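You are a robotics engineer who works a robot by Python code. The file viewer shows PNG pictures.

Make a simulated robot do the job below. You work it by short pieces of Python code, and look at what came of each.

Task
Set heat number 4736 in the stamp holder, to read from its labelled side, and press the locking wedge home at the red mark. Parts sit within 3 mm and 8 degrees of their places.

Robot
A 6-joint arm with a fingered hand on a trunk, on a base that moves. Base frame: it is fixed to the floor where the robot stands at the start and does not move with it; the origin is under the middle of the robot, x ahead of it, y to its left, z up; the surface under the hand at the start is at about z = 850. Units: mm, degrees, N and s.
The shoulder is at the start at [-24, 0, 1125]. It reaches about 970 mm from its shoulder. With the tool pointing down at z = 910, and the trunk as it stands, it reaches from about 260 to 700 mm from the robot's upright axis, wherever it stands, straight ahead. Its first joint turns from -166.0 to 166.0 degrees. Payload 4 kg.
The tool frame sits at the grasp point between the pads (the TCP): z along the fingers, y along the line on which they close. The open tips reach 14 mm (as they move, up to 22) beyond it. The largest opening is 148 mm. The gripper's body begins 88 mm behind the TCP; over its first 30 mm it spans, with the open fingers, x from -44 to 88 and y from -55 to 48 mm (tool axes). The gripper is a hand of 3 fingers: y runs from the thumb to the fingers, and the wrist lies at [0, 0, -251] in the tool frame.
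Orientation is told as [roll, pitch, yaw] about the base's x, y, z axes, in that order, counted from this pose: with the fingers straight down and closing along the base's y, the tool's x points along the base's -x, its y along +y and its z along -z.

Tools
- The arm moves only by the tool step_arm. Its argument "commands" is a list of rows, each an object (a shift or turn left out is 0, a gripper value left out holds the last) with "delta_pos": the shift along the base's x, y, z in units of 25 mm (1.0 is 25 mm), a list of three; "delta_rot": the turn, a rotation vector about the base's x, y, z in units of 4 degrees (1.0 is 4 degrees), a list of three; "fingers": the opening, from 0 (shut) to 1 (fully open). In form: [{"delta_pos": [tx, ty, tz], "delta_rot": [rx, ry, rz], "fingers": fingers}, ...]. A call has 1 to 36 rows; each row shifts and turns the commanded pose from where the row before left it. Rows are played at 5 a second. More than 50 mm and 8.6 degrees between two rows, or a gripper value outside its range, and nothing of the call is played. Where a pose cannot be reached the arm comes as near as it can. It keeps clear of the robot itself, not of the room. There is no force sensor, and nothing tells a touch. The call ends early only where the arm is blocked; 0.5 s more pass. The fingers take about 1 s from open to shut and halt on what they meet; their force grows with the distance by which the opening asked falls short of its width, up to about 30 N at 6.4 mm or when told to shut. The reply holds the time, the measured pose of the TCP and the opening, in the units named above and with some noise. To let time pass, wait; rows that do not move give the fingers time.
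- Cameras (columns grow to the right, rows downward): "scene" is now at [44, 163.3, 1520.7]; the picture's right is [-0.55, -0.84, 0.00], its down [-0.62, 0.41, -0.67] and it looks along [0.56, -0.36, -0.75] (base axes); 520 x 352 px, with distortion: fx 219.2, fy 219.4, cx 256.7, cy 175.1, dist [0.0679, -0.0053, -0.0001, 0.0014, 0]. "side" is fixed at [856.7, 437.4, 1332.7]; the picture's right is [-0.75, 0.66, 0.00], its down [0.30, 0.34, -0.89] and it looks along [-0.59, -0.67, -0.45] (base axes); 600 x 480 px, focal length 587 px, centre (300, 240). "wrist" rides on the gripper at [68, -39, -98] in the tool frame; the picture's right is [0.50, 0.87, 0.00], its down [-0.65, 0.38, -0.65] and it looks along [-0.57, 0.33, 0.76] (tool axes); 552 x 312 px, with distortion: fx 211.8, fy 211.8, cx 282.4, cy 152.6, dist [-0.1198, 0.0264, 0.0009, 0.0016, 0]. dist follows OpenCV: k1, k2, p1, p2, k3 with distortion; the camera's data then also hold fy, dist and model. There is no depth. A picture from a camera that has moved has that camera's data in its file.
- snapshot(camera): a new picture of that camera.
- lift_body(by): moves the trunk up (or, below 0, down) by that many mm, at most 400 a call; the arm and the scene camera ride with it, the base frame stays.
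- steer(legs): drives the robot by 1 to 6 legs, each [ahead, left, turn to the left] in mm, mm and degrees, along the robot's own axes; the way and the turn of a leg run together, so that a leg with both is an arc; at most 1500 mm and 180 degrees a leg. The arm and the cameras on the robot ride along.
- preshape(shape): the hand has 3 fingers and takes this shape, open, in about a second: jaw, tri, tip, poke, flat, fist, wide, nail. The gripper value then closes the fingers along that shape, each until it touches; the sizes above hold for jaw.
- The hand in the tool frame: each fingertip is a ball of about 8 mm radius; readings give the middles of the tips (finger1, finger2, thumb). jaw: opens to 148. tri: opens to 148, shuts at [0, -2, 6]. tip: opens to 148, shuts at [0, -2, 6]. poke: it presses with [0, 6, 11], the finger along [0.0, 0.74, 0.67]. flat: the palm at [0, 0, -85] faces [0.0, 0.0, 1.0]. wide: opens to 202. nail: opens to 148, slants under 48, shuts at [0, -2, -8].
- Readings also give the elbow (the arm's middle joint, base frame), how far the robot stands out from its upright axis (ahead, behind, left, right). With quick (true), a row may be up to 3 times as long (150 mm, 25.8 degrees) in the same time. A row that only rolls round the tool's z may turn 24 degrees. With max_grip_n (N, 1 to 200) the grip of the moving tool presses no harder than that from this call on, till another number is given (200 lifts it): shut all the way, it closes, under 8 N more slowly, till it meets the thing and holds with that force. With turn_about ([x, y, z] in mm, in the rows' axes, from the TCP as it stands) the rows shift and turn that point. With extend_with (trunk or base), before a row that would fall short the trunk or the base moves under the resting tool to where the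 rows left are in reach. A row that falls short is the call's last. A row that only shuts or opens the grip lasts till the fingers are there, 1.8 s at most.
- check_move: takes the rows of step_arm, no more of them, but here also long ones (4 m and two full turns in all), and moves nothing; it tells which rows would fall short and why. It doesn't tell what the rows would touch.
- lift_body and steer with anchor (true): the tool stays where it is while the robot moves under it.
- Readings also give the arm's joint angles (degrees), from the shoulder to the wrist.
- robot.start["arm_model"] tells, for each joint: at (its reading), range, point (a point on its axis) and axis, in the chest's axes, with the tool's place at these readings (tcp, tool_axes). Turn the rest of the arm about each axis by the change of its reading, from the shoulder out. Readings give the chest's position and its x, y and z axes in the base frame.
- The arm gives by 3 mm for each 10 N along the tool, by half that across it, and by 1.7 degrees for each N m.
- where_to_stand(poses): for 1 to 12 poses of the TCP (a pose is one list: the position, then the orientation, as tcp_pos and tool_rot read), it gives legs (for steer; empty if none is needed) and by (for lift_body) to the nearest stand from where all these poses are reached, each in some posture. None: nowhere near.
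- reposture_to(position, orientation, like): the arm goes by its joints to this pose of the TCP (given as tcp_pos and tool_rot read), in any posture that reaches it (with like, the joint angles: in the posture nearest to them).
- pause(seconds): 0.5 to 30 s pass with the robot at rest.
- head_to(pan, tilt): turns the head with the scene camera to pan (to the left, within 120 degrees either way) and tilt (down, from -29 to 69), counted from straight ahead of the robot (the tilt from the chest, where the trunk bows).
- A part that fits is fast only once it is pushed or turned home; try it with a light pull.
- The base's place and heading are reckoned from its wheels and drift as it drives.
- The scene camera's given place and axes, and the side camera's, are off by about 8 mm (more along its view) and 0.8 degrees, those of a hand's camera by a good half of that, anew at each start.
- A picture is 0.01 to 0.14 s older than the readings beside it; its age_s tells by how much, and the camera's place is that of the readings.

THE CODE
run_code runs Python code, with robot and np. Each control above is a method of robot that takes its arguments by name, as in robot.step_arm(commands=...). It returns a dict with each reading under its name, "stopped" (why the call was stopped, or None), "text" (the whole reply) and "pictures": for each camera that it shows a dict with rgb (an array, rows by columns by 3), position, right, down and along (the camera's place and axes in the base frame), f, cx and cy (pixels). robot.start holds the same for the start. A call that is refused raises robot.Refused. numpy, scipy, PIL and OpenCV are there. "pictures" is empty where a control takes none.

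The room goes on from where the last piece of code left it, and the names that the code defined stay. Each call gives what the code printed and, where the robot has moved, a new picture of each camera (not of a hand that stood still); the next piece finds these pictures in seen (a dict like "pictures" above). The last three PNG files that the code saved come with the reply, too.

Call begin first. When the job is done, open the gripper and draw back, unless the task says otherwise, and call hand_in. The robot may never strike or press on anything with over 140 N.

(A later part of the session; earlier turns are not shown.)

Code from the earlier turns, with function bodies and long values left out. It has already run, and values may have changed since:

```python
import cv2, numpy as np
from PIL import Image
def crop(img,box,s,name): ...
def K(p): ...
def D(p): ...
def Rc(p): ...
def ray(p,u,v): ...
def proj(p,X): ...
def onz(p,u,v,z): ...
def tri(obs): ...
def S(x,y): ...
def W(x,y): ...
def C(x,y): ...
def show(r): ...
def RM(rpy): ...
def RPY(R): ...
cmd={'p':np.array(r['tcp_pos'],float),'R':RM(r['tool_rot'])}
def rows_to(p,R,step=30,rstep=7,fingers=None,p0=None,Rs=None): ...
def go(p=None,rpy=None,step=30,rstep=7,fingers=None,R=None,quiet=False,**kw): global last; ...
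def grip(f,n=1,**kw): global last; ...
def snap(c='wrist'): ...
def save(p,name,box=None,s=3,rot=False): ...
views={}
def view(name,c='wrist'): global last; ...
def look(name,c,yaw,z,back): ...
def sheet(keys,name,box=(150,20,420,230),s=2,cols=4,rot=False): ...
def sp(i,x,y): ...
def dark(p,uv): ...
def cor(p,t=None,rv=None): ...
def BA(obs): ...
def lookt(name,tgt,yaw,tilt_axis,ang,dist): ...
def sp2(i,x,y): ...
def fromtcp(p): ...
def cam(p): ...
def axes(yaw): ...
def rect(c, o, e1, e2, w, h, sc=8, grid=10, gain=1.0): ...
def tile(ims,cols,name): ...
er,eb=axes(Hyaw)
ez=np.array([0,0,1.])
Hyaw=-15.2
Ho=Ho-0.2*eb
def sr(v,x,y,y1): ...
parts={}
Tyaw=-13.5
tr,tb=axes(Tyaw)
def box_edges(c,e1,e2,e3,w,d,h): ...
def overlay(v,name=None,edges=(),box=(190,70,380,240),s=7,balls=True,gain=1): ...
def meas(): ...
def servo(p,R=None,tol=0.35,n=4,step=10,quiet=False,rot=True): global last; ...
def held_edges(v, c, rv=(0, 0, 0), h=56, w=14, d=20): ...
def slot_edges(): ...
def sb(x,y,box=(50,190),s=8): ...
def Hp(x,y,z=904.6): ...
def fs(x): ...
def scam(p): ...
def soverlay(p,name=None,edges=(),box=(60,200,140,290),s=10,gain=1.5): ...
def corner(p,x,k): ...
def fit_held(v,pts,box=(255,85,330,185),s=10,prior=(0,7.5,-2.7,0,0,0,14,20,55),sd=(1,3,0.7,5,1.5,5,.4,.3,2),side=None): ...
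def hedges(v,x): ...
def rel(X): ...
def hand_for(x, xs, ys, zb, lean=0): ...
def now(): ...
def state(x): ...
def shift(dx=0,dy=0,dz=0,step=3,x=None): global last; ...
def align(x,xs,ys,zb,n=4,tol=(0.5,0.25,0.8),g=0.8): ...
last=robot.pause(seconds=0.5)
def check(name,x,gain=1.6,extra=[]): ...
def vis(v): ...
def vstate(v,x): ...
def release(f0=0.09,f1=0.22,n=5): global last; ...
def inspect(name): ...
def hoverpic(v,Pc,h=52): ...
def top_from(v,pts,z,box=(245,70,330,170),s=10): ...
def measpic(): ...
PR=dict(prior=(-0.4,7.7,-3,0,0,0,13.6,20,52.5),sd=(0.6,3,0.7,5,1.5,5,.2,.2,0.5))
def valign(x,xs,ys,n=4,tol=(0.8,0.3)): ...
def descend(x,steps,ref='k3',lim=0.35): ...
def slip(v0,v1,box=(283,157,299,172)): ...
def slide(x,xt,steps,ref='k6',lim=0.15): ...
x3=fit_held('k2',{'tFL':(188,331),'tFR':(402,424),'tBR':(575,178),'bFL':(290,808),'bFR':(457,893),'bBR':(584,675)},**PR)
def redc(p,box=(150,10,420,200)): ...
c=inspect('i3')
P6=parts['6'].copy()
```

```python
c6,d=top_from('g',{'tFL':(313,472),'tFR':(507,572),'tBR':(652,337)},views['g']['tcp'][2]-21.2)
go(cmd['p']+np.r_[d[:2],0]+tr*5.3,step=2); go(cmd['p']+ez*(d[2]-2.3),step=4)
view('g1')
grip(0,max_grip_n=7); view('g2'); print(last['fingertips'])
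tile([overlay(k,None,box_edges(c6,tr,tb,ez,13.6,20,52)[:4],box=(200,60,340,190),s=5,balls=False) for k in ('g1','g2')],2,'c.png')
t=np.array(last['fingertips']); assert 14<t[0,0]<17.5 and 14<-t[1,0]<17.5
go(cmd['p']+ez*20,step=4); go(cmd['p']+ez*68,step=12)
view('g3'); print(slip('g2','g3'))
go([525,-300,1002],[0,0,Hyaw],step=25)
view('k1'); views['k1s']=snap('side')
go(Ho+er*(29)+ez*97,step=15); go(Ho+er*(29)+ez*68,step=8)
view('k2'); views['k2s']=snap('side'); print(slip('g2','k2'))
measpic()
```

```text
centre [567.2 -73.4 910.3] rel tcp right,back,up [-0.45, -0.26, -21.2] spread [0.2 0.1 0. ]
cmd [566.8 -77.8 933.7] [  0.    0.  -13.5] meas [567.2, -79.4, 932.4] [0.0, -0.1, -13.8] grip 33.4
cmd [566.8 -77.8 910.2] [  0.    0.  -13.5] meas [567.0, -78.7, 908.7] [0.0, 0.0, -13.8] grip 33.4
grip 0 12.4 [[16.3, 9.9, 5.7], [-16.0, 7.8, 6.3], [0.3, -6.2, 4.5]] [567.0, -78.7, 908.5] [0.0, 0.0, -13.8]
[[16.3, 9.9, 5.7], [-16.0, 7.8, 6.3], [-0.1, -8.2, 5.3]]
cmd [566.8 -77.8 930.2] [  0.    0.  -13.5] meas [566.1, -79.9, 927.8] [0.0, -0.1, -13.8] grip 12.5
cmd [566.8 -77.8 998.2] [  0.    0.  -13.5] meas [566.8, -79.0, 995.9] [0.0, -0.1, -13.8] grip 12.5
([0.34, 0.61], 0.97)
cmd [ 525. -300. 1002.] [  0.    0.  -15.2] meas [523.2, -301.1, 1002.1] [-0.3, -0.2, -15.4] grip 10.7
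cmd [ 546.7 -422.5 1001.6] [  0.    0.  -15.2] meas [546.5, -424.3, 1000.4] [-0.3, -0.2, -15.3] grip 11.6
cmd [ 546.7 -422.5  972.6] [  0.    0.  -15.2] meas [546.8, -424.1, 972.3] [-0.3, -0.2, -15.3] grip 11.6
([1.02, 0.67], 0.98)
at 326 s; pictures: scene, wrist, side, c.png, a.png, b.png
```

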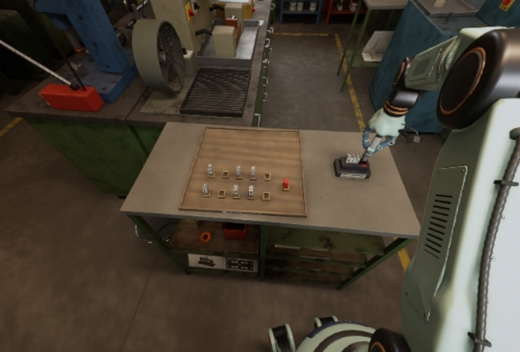

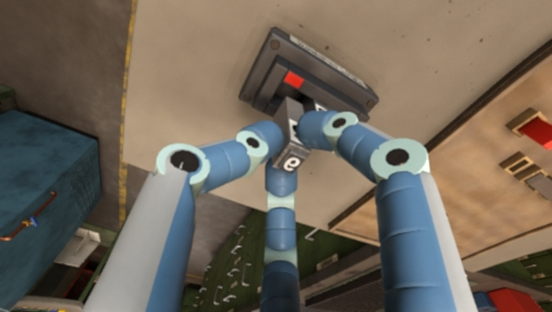

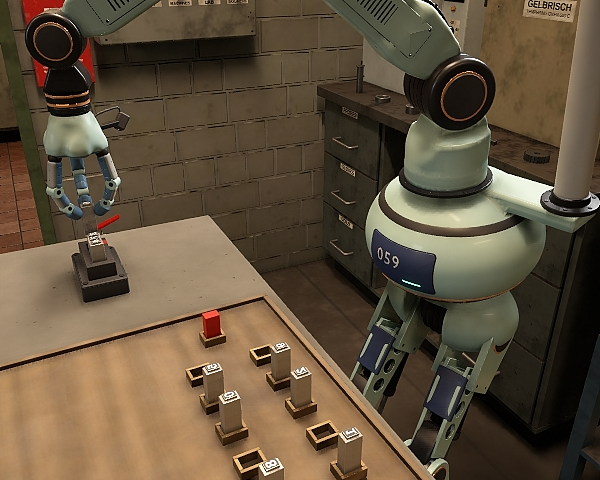

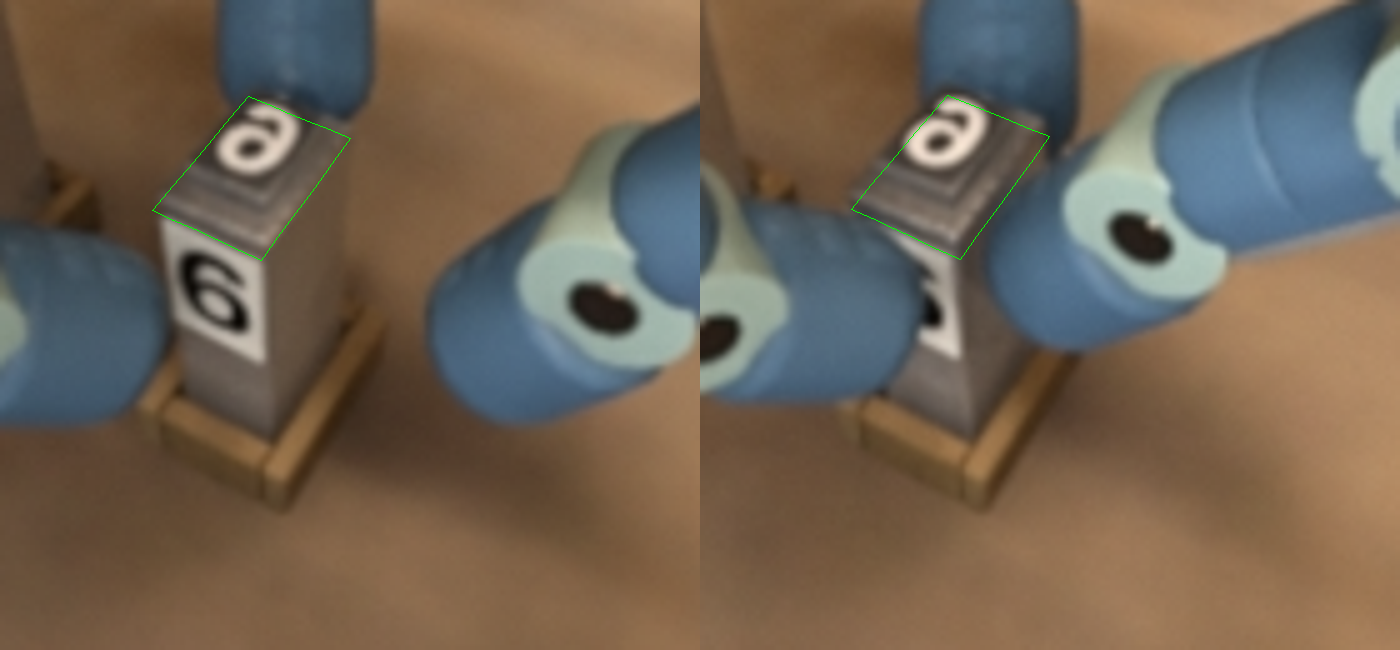

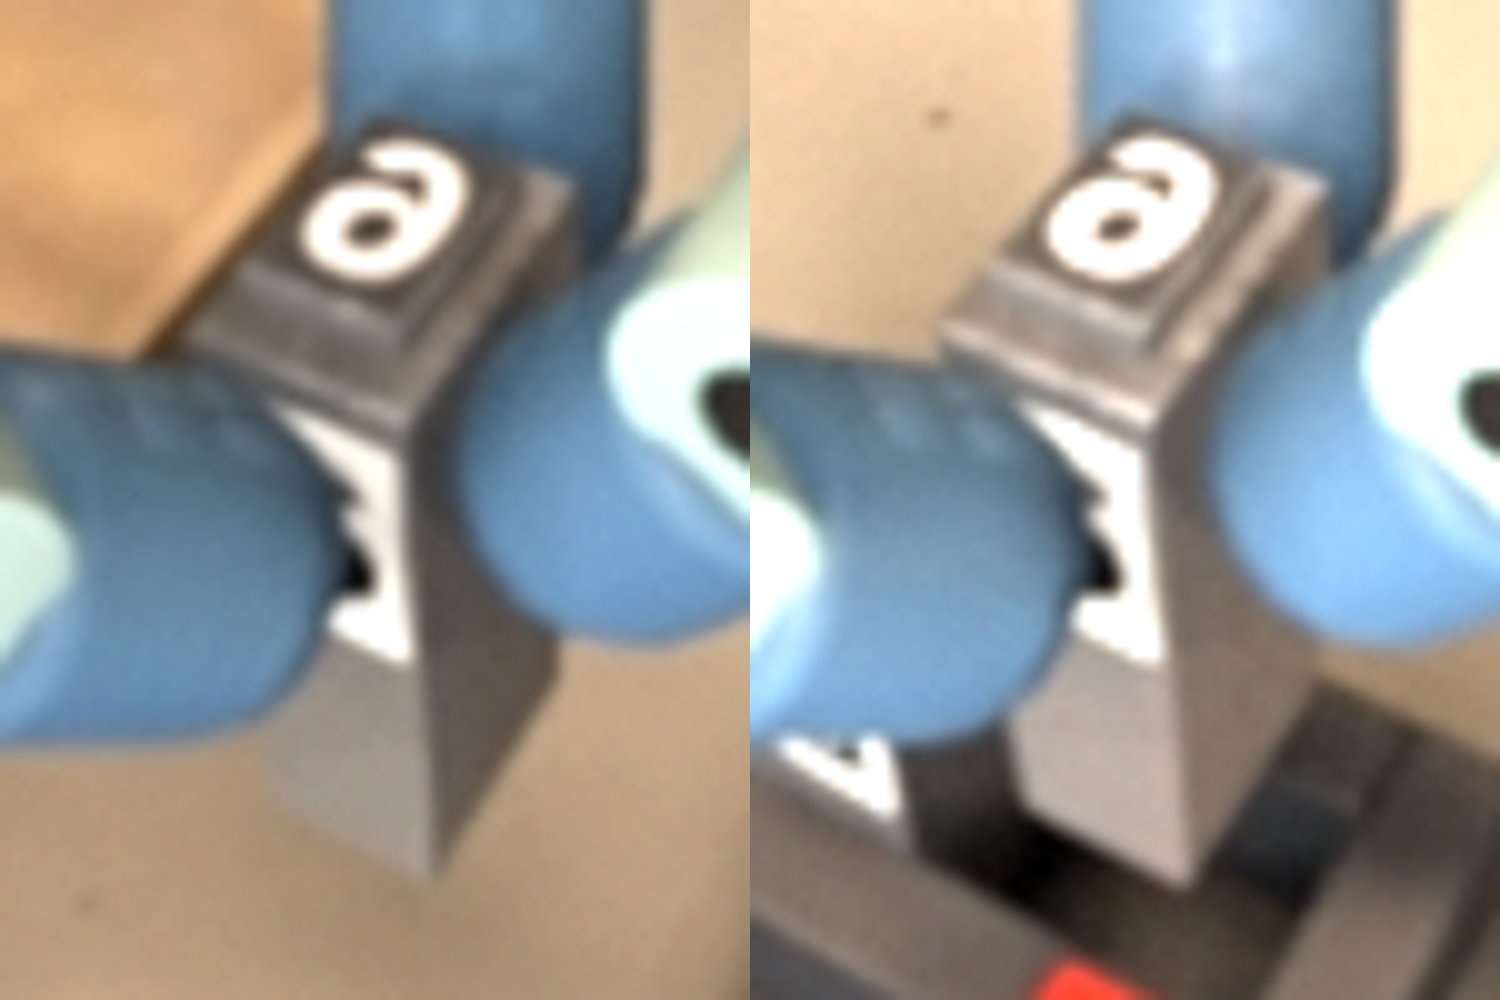

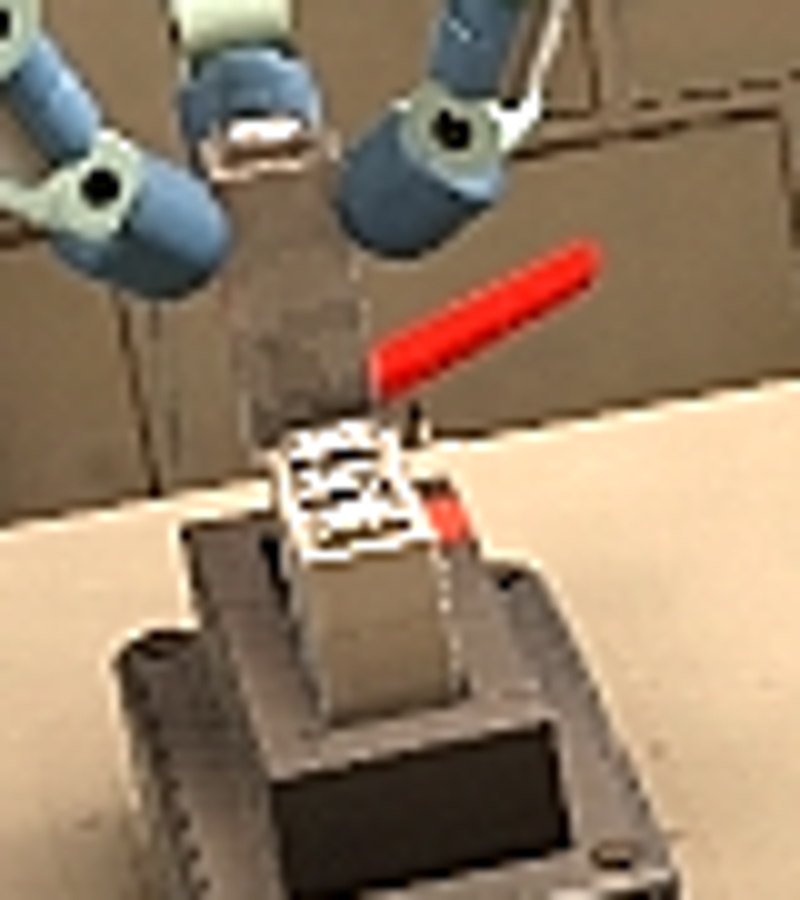

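```python
x6=fit_held('k2',{'tFL':(188,335),'tFR':(408,428),'tBR':(580,184),'bFL':(274,806),'bFR':(437,893),'bBR':(562,680)},**PR)
p_,R_=hand_for(x6,18,0.3,12); go(p_,R=R_,step=5); 
shift(dz=-8,step=2)
valign(x6,18,0.7,n=3,tol=(1.5,0.45))
print(slip('k2','k'))
check('k3',x6)
```

```text
pose [0.02, 6.89, -2.6, 0.95, 0.24, -1.4, 13.61, 19.97, 52.62] res px [-0.0, 0.1, 0.0, 0.1, -0.1, -0.1, 0.1, -0.4, 0.1, 0.3, -0.2, 0.2]
cmd [ 547.9 -418.5  966.5] [  1.   -0.2 -16.6] meas [546.6, -420.2, 965.3] [0.6, -0.5, -16.8] grip 11.6
k vis corr [-1.7, 0.59] foot [18.96, 1.06, 3.37] cmd [24.84, 0.17, 53.9] tcp vis [25.58, 0.57, 53.3]
([-0.33, -0.16], 1.0)
at 329 s; pictures: scene, wrist, side, a.png, b.png
```

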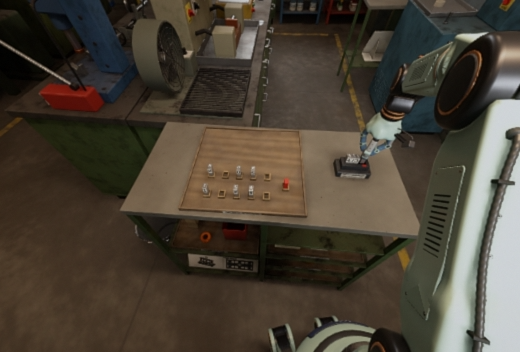

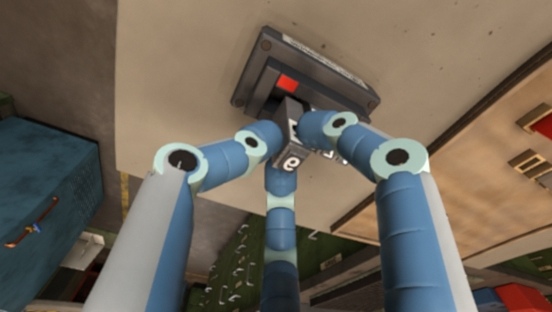

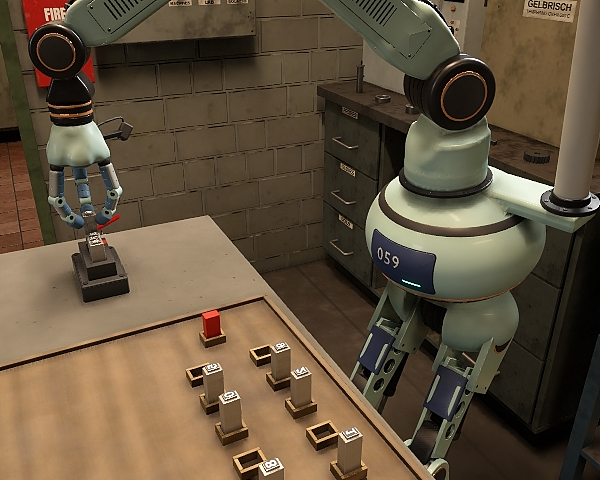

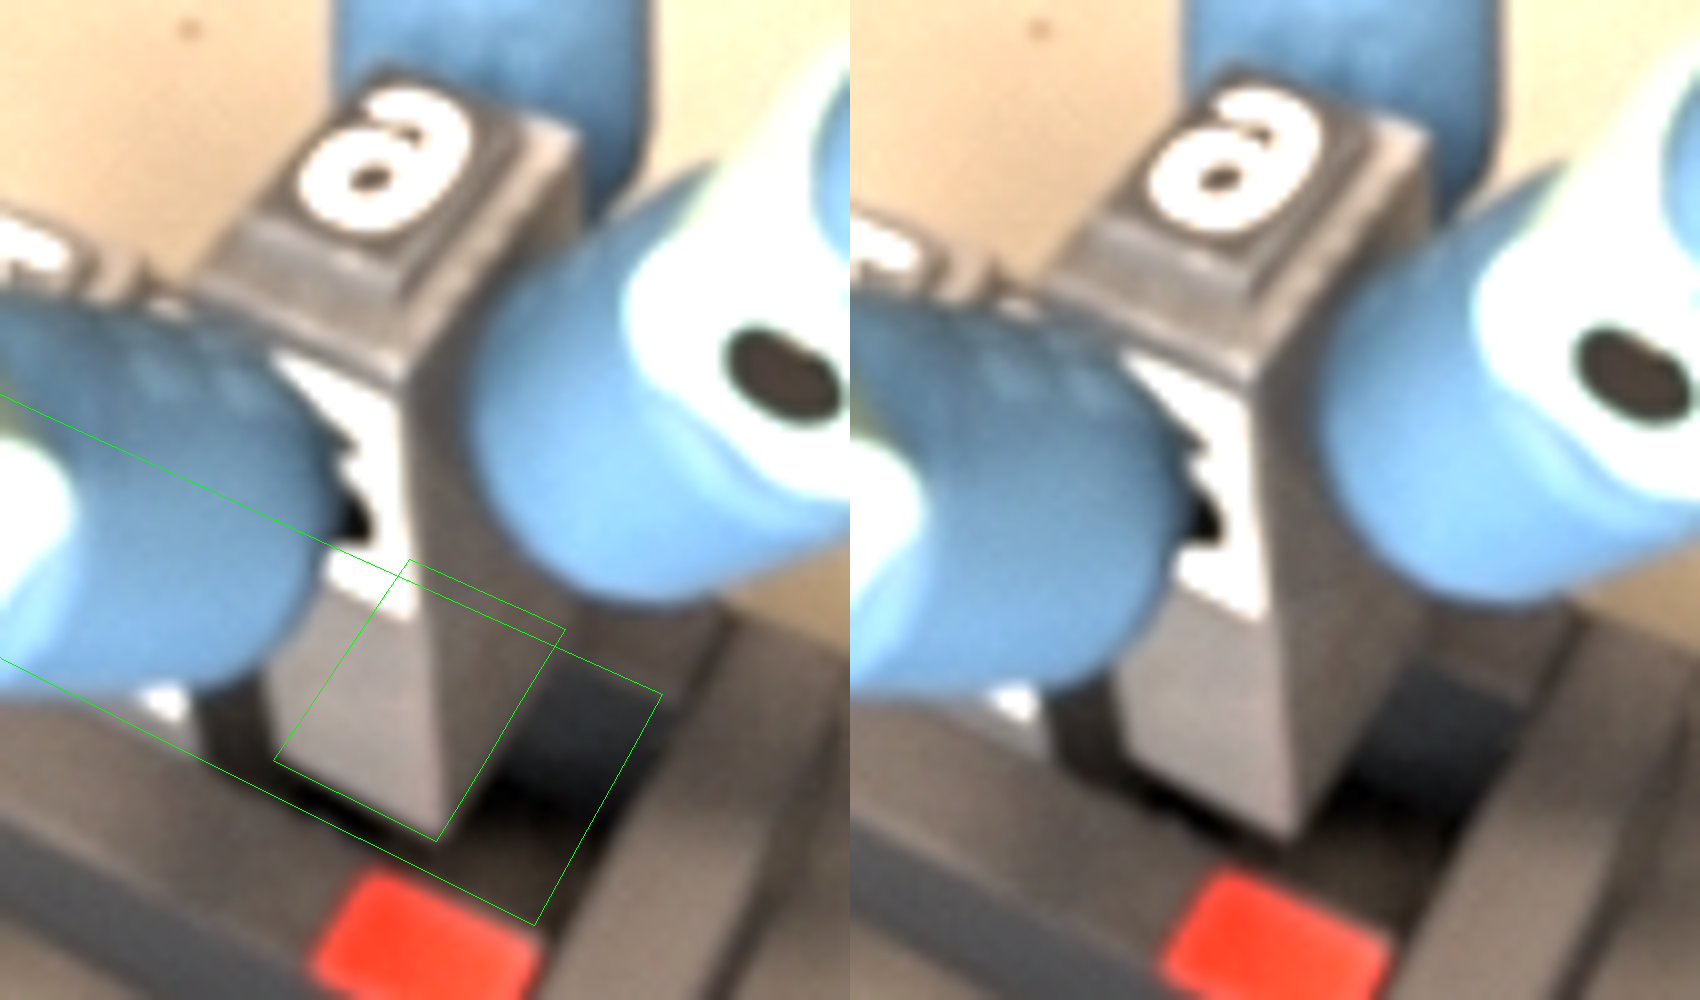

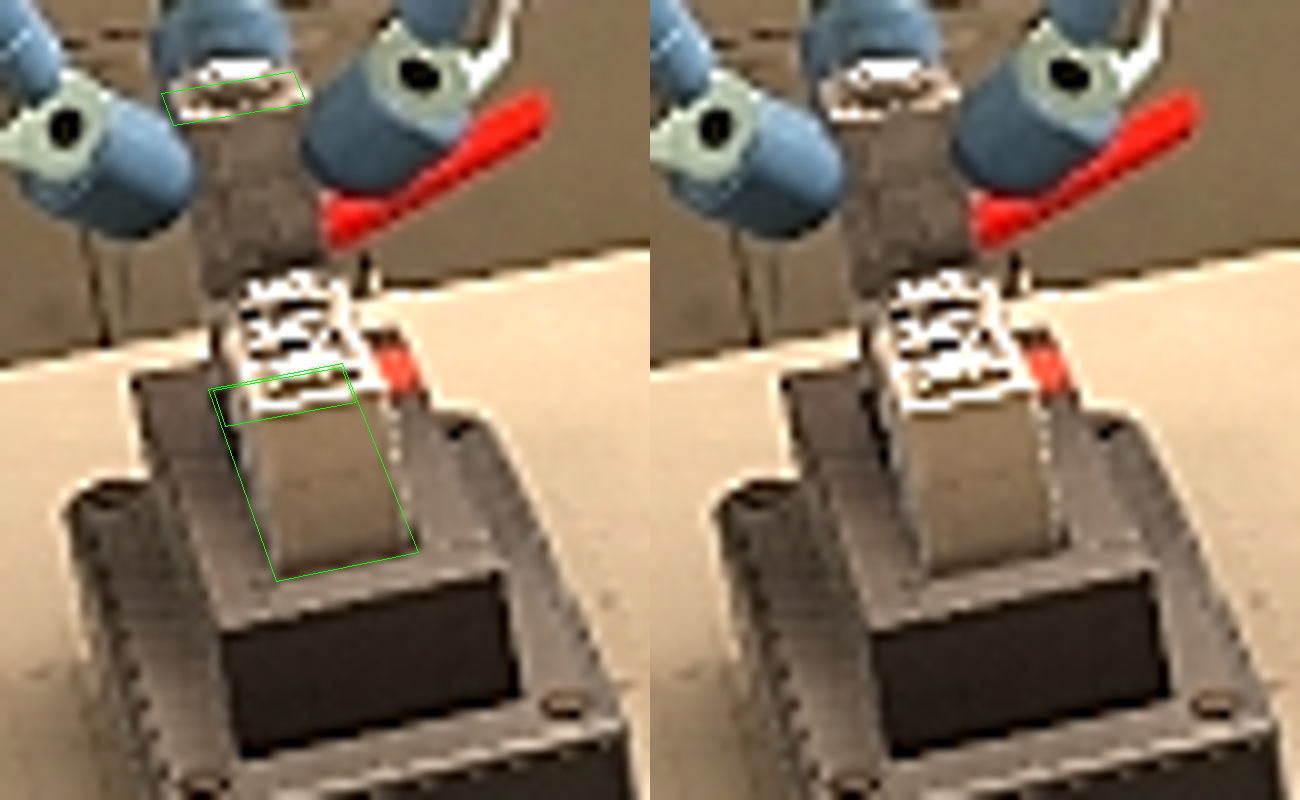

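```python
shift(dy=-0.3)
ok=descend(x6,[3,3,3,5,5,4,2.3],lim=0.9)
view('k6')
if ok: slide(x6,13.0,[2.5,1.5,0.8,0.7,0.6,0.6],lim=0.5)
check('k7',x6)
```

```text
k5 vis corr [-1.44, -0.47] foot [19.34, 0.65, 1.87] cmd [24.84, -0.13, 50.9] tcp vis [25.96, 0.16, 51.8]
   slip ([-0.6, -0.15], 1.0)
k5 vis corr [-1.27, 0.98] foot [18.08, 0.89, -3.03] cmd [24.84, -0.13, 47.9] tcp vis [24.7, 0.4, 46.9]
   slip ([-0.26, -0.16], 1.0)
k5 vis corr [-0.49, 0.17] foot [18.75, 0.87, -5.13] cmd [24.84, -0.13, 44.9] tcp vis [25.37, 0.38, 44.8]
   slip ([-0.2, -0.07], 1.0)
k5 vis corr [0.32, 0.05] foot [18.94, 0.37, -9.33] cmd [24.84, -0.13, 39.9] tcp vis [25.55, -0.12, 40.6]
   slip ([-0.46, 0.1], 1.0)
k5 vis corr [-0.48, 1.18] foot [18.78, 1.05, -14.93] cmd [24.84, -0.13, 34.9] tcp vis [25.39, 0.56, 35.0]
   slip ([-0.67, 0.1], 1.0)
k5 vis corr [-1.49, 0.91] foot [18.27, 1.64, -19.93] cmd [24.84, -0.13, 30.9] tcp vis [24.88, 1.15, 30.0]
   slip ([-0.68, 0.11], 0.99)
k5 vis corr [-0.7, 0.33] foot [18.52, 0.71, -21.93] cmd [24.84, -0.13, 28.6] tcp vis [25.14, 0.22, 28.0]
   slip ([-0.59, -0.11], 0.99)
k5 vis corr [-1.04, 0.4] foot [15.82, 1.08, -22.43] cmd [22.34, -0.13, 28.6] tcp vis [22.44, 0.59, 27.5]
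   slip ([0.05, 0.14], 0.97)
k5 vis corr [-1.23, 0.47] foot [13.95, 0.9, -21.83] cmd [20.84, -0.13, 28.6] tcp vis [20.56, 0.4, 28.1]
   slip ([0.0, 0.12], 0.99)
k5 vis corr [-1.19, 0.47] foot [13.98, 0.89, -21.83] cmd [20.04, -0.13, 28.6] tcp vis [20.6, 0.4, 28.1]
   slip ([0.17, 0.1], 0.98)
k5 vis corr [-0.04, 0.12] foot [13.11, 0.72, -21.03] cmd [19.34, -0.13, 28.6] tcp vis [19.73, 0.23, 28.9]
   slip ([0.05, 0.04], 0.98)
k5 vis corr [-1.04, 0.41] foot [12.29, 0.75, -21.53] cmd [18.74, -0.13, 28.6] tcp vis [18.9, 0.26, 28.4]
   slip ([0.08, 0.11], 0.98)
at 352 s; pictures: scene, wrist, side, a.png, b.png
```

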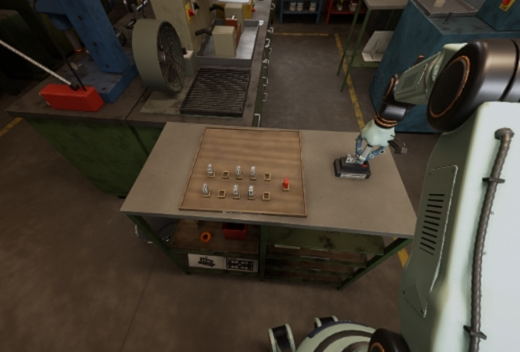

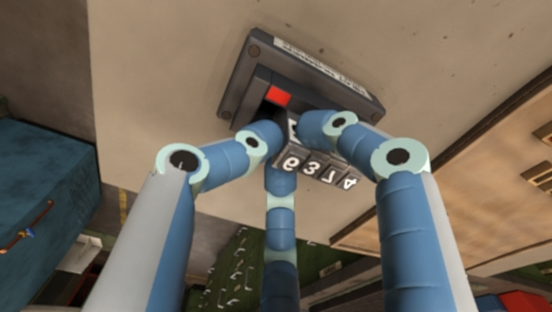

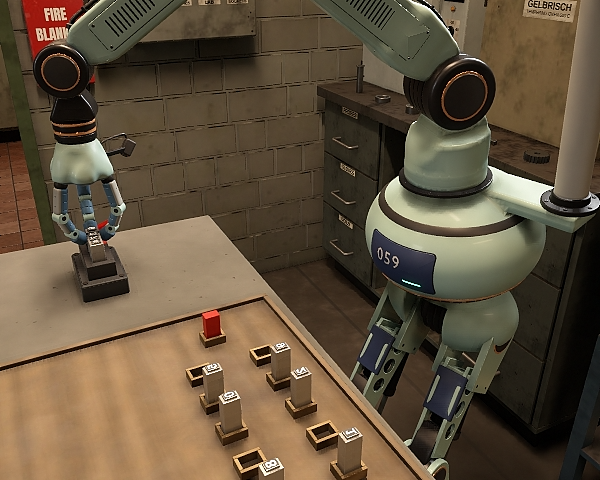

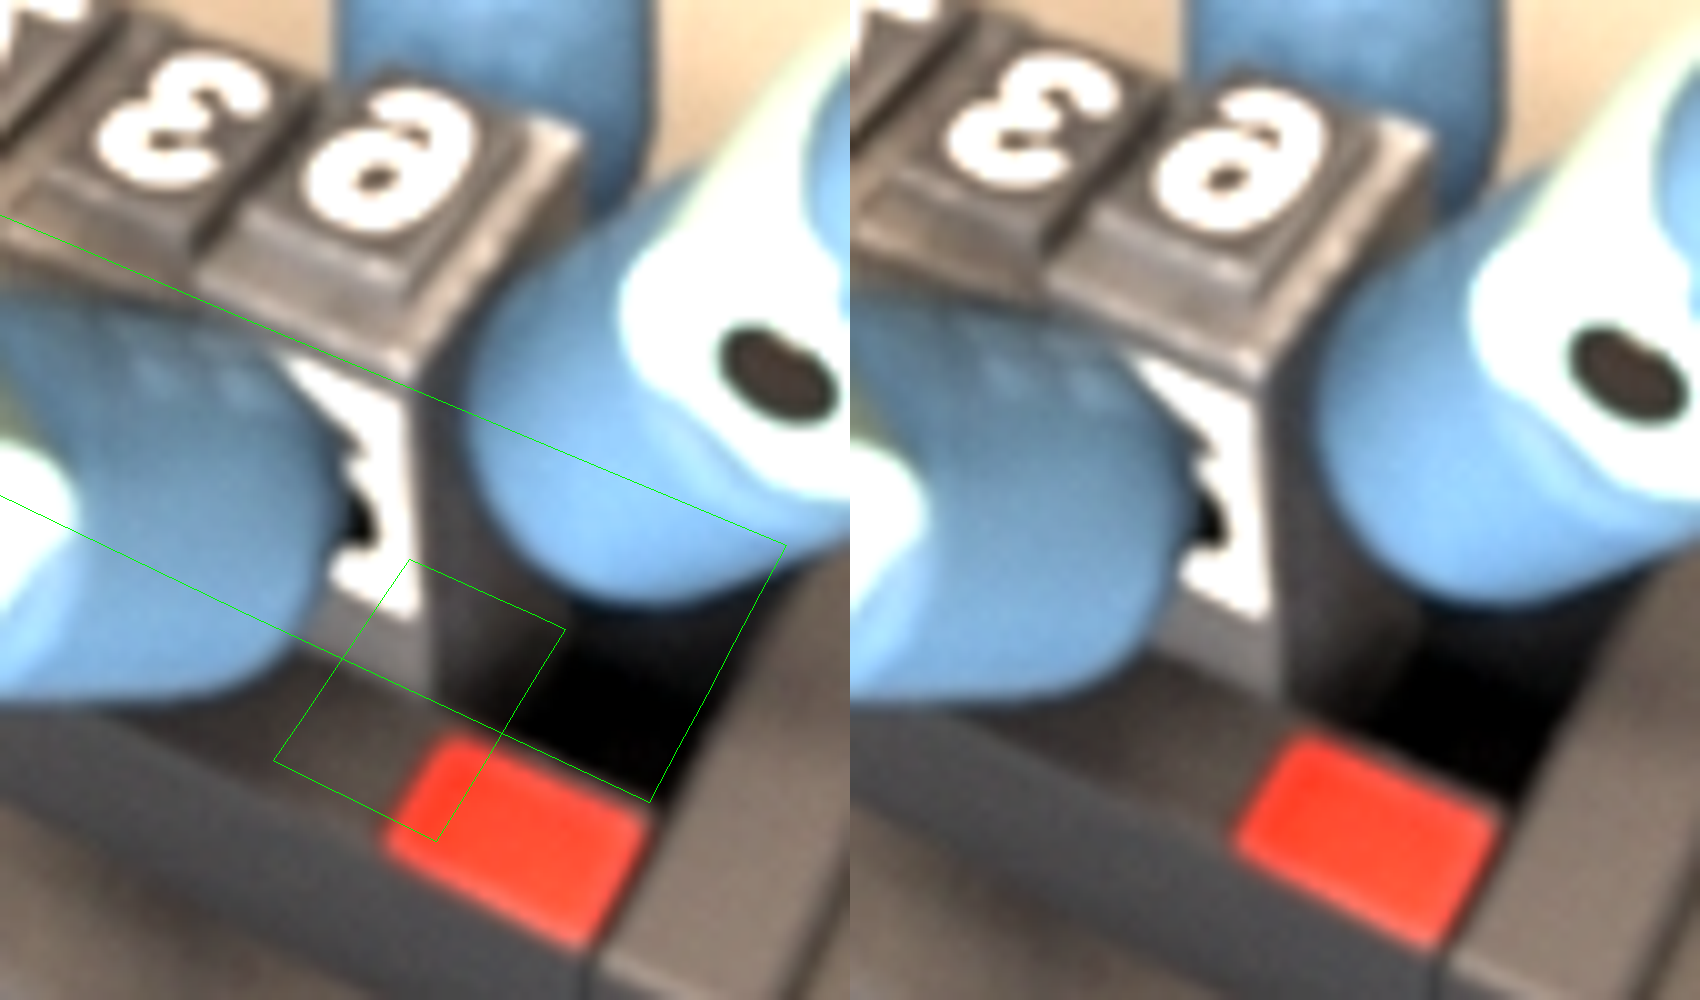

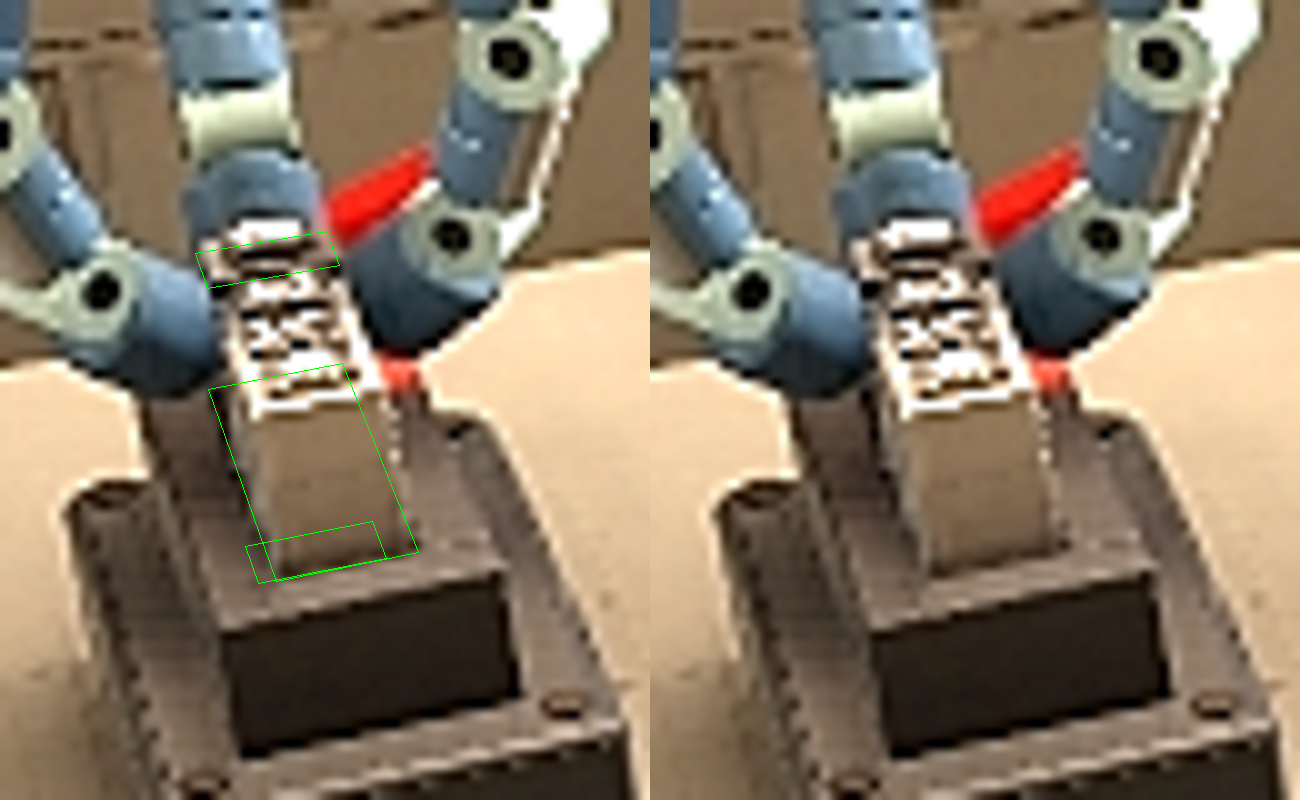

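```python
descend(x6,[1.5,1.3],ref='k7',lim=0.6)
release()
go(cmd['p']+ez*35,step=5)
grip(0.6)
c=inspect('i4')
tile([rect(c,Hp(0,-9.5,915),er,ez,100,50,sc=12,gain=1.1),rect(c,Hp(0,0,933),er,eb,100,50,sc=12,gain=1.1)],1,'a.png')
go(Ho+er*28+eb*35+ez*62); view('i4b'); c=cam('i4b'); c['position']=c['position']+vis('i4b')
Image.fromarray(rect(c,Hp(20,0),er,eb,60,50,sc=16,gain=2.0,grid=5)).save('b.png')
```

```text
k5 vis corr [-1.43, 1.08] foot [12.53, 0.65, -22.73] cmd [18.74, -0.13, 27.1] tcp vis [19.14, 0.16, 27.2]
   slip ([-0.06, -0.09], 1.0)
k5 vis corr [-0.27, -0.23] foot [12.51, 0.99, -24.83] cmd [18.74, -0.13, 25.8] tcp vis [19.12, 0.5, 25.1]
   slip ([-0.13, -0.11], 1.0)
released 32.5 [[21.1, 12.0, 5.7], [-20.6, 12.6, 6.5], [-0.2, -23.9, 5.7]]
cmd [ 549.2 -412.5  965.4] [  1.   -0.2 -16.6] meas [549.3, -413.4, 965.4] [0.7, -0.6, -16.9] grip 32.5
grip 0.6 89.1 [[45.6, 26.5, 5.9], [-44.3, 26.1, 6.0], [-0.1, -53.2, 5.3]] [549.4, -413.4, 965.4] [0.7, -0.6, -16.9]
cmd [ 539.8 -390.6  966.6] [  0.    0.  -45.2] meas [537.7, -391.5, 965.0] [-0.1, 0.0, -45.4] grip 89.0
vis [1.9 0.2 0. ]
cmd [ 580.7 -430.7  966.6] [  0.    0.  -45.2] meas [580.3, -431.0, 966.5] [-0.1, 0.1, -45.2] grip 89.0
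at 364 s; pictures: scene, wrist, side, a.png, b.png
```

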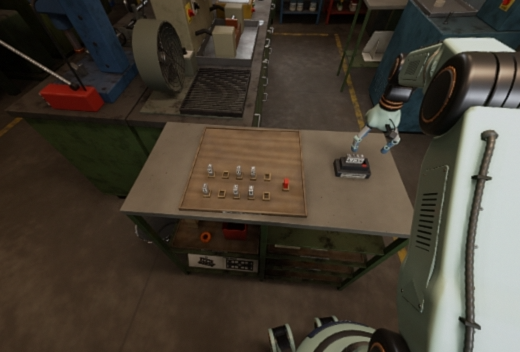

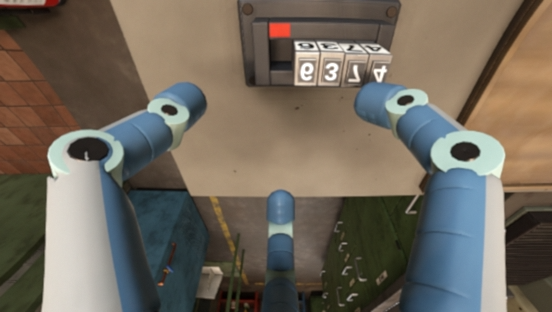

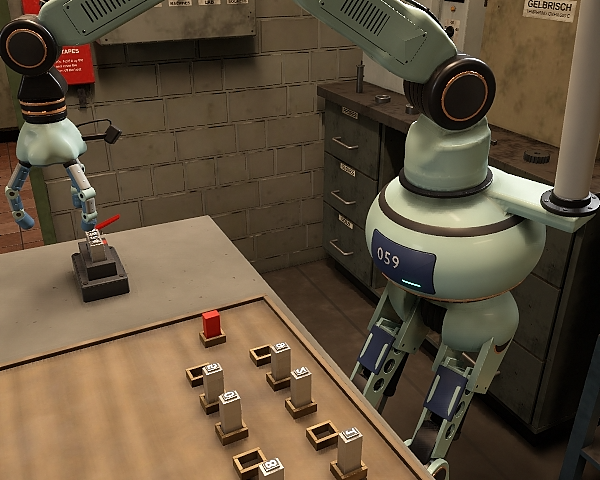

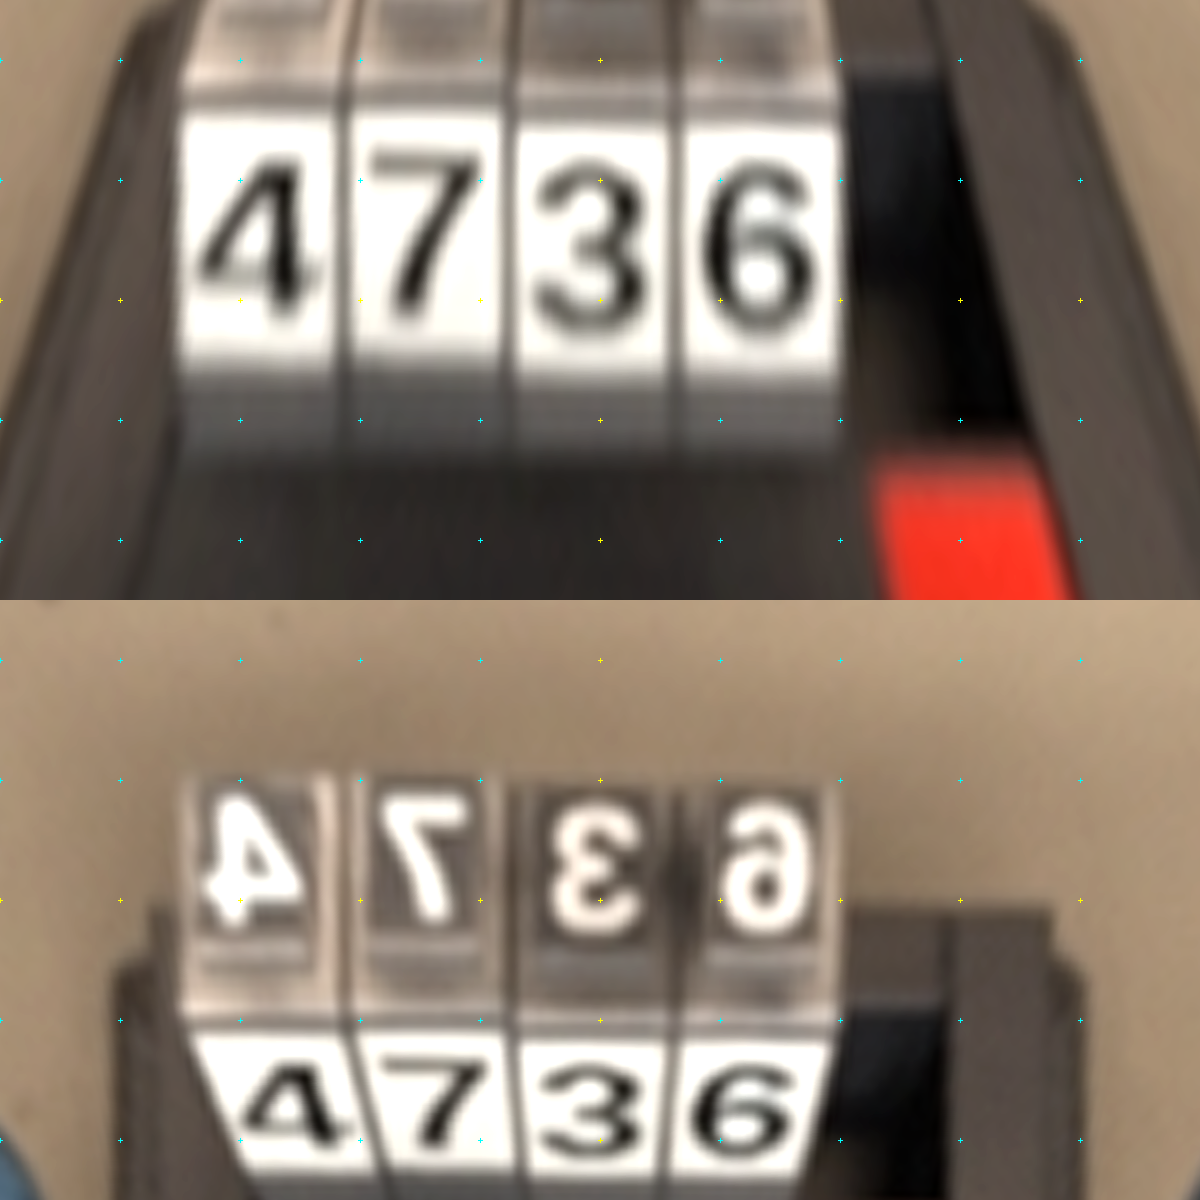

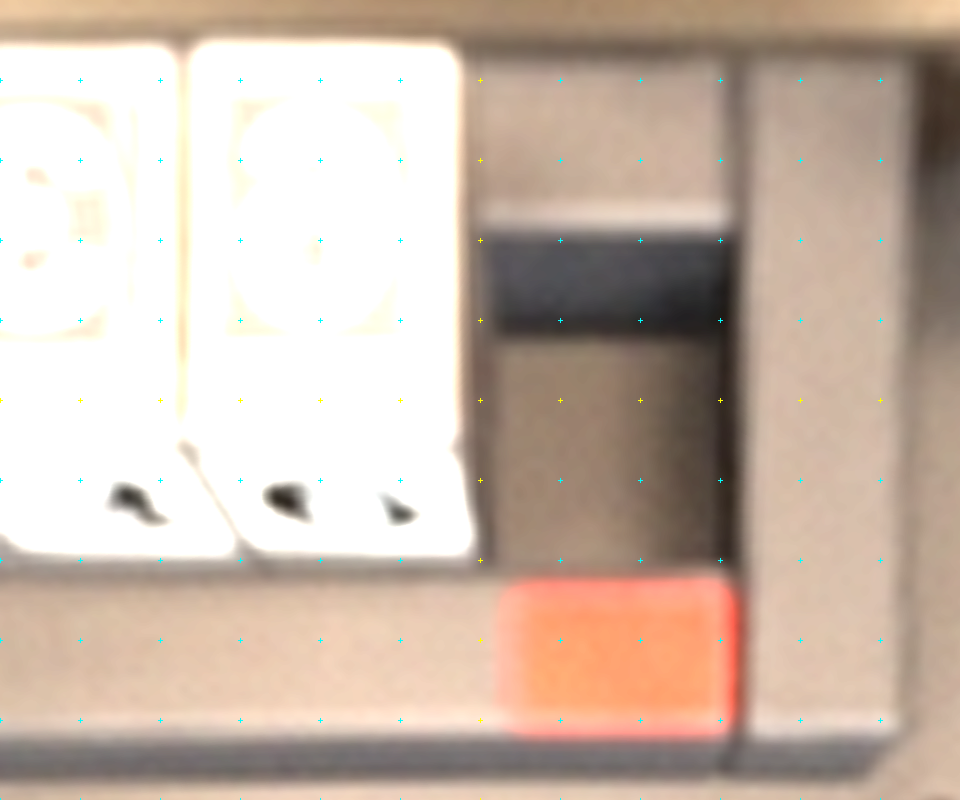

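```python
go(cmd['p']+ez*20)
Pw=parts['w'].copy(); Pw[2]=901.7
go(Pw+ez*80,[0,0,Tyaw],fingers=0.23,step=35)
go(Pw+ez*21+np.array([0.5,0.3,1]),step=8)
view('g'); print(last['fingertips'])
hoverpic('g',Pw,h=42)
soverlay(snap('side'),'b.png',box_edges(Pw,tr,tb,ez,13.6,20,42)[:4],box=(160,270,270,380),s=8,gain=1.2);
```

```text
cmd [ 580.7 -430.7  986.6] [  0.    0.  -45.2] meas [579.9, -430.6, 985.6] [0.0, -0.1, -45.2] grip 89.0
cmd [ 512.8 -130.3  981.7] [  0.    0.  -13.5] meas [510.7, -131.6, 982.0] [0.0, -0.1, -13.5] grip 34.5
cmd [ 513.3 -130.   923.7] [  0.    0.  -13.5] meas [514.4, -131.1, 925.7] [0.1, 0.0, -13.6] grip 34.5
[[22.4, 13.3, 6.5], [-20.9, 11.8, 7.0], [-0.5, -24.4, 5.8]]
at 369 s; pictures: scene, wrist, side, a.png, b.png
```

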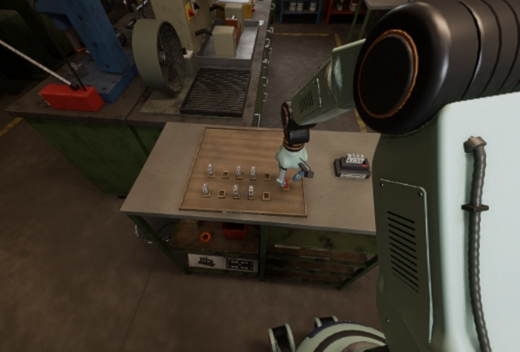

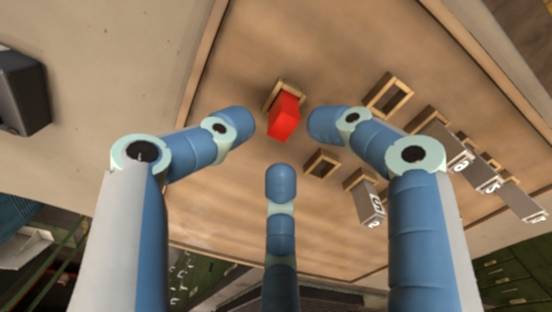

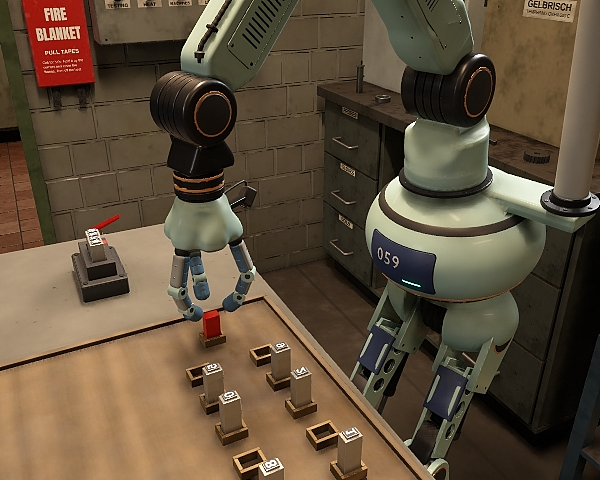

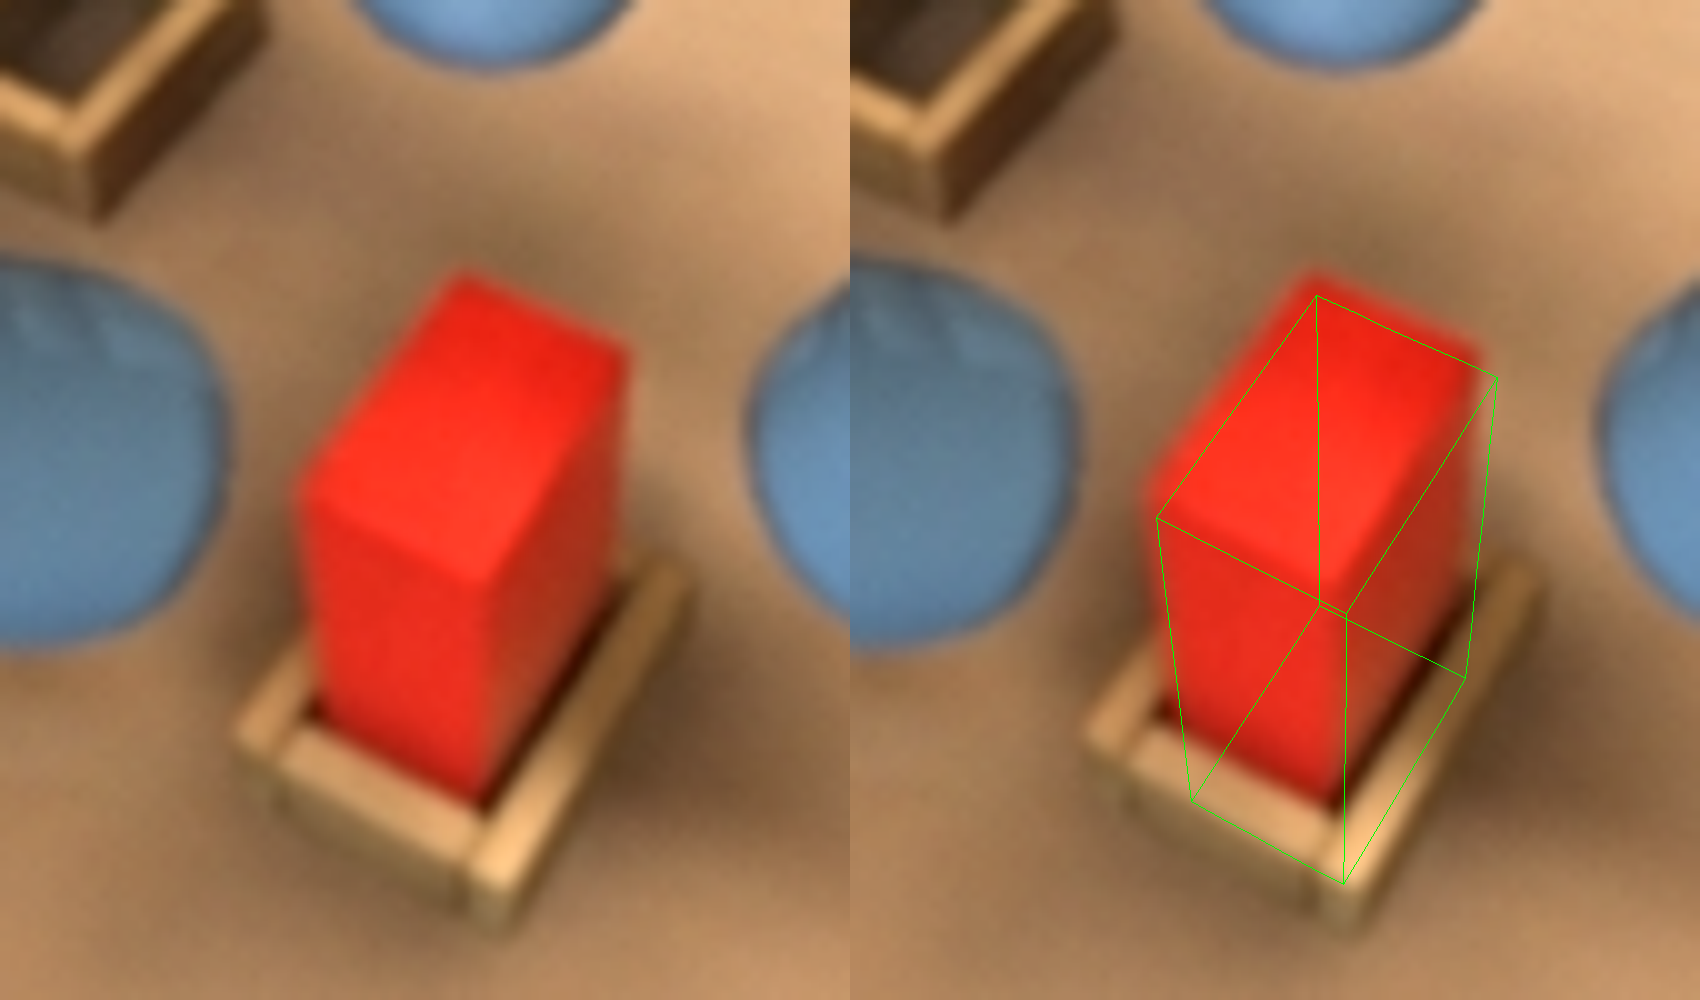

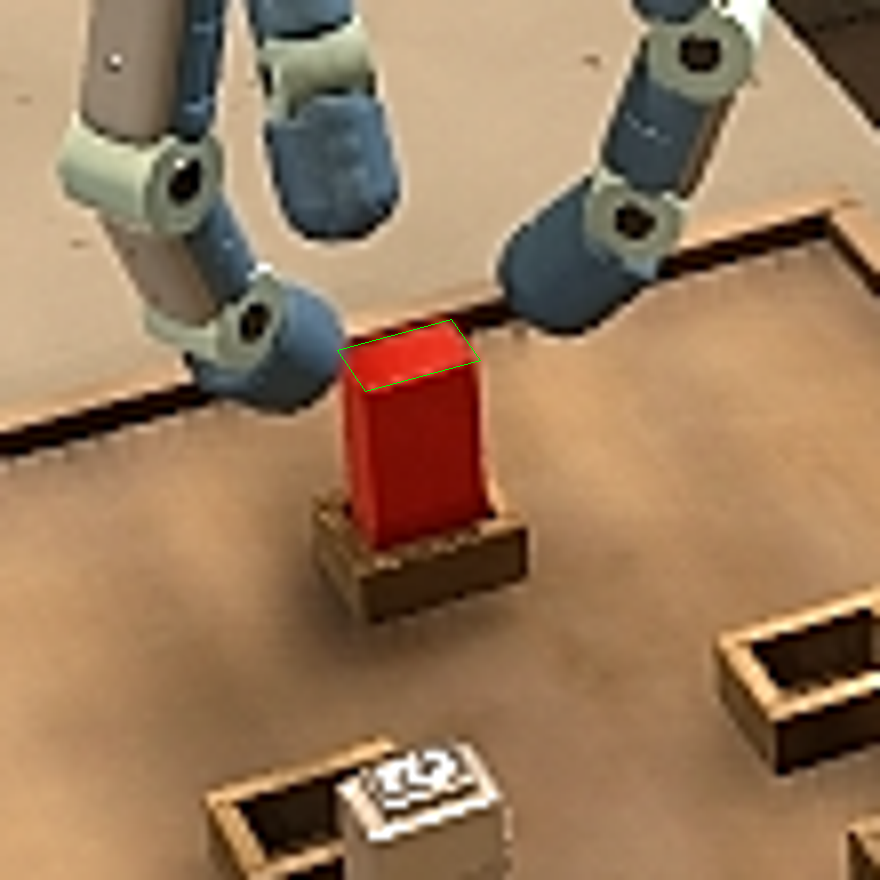

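```python
cw,d=top_from('g',{'tFL':(297,487),'tFR':(487,587),'tBR':(633,352),'tBL':(465,268)},views['g']['tcp'][2]-21.5)
go(cmd['p']+np.r_[d[:2],0]+tr*5.5,step=2); go(cmd['p']+ez*(d[2]-1.0),step=4)
view('g1')
grip(0,max_grip_n=7); view('g2'); print(last['fingertips'])
tile([overlay(k,None,(),box=(220,60,340,190),s=7,balls=False) for k in ('g1','g2')],2,'c.png')
soverlay(snap('side'),'b.png',(),box=(160,270,270,380),s=8,gain=1.2);
```

```text
centre [ 512.9 -129.8  904.3] rel tcp right,back,up [-0.88, -1.53, -21.5] spread [0.2 0.3 0. ]
cmd [ 510.7 -134.2  923.7] [  0.    0.  -13.5] meas [510.4, -134.3, 924.0] [0.1, -0.1, -13.6] grip 34.5
cmd [ 510.7 -134.2  901.2] [  0.    0.  -13.5] meas [510.2, -136.0, 901.0] [0.0, -0.1, -13.6] grip 34.5
grip 0 12.5 [[16.4, 7.8, 5.6], [-16.4, 9.2, 5.7], [0.4, -5.8, 5.1]] [510.1, -136.0, 900.9] [0.0, -0.1, -13.6]
[[16.4, 7.8, 5.6], [-15.7, 9.6, 6.1], [0.0, -5.0, 5.1]]
at 374 s; pictures: scene, wrist, side, c.png, b.png
```

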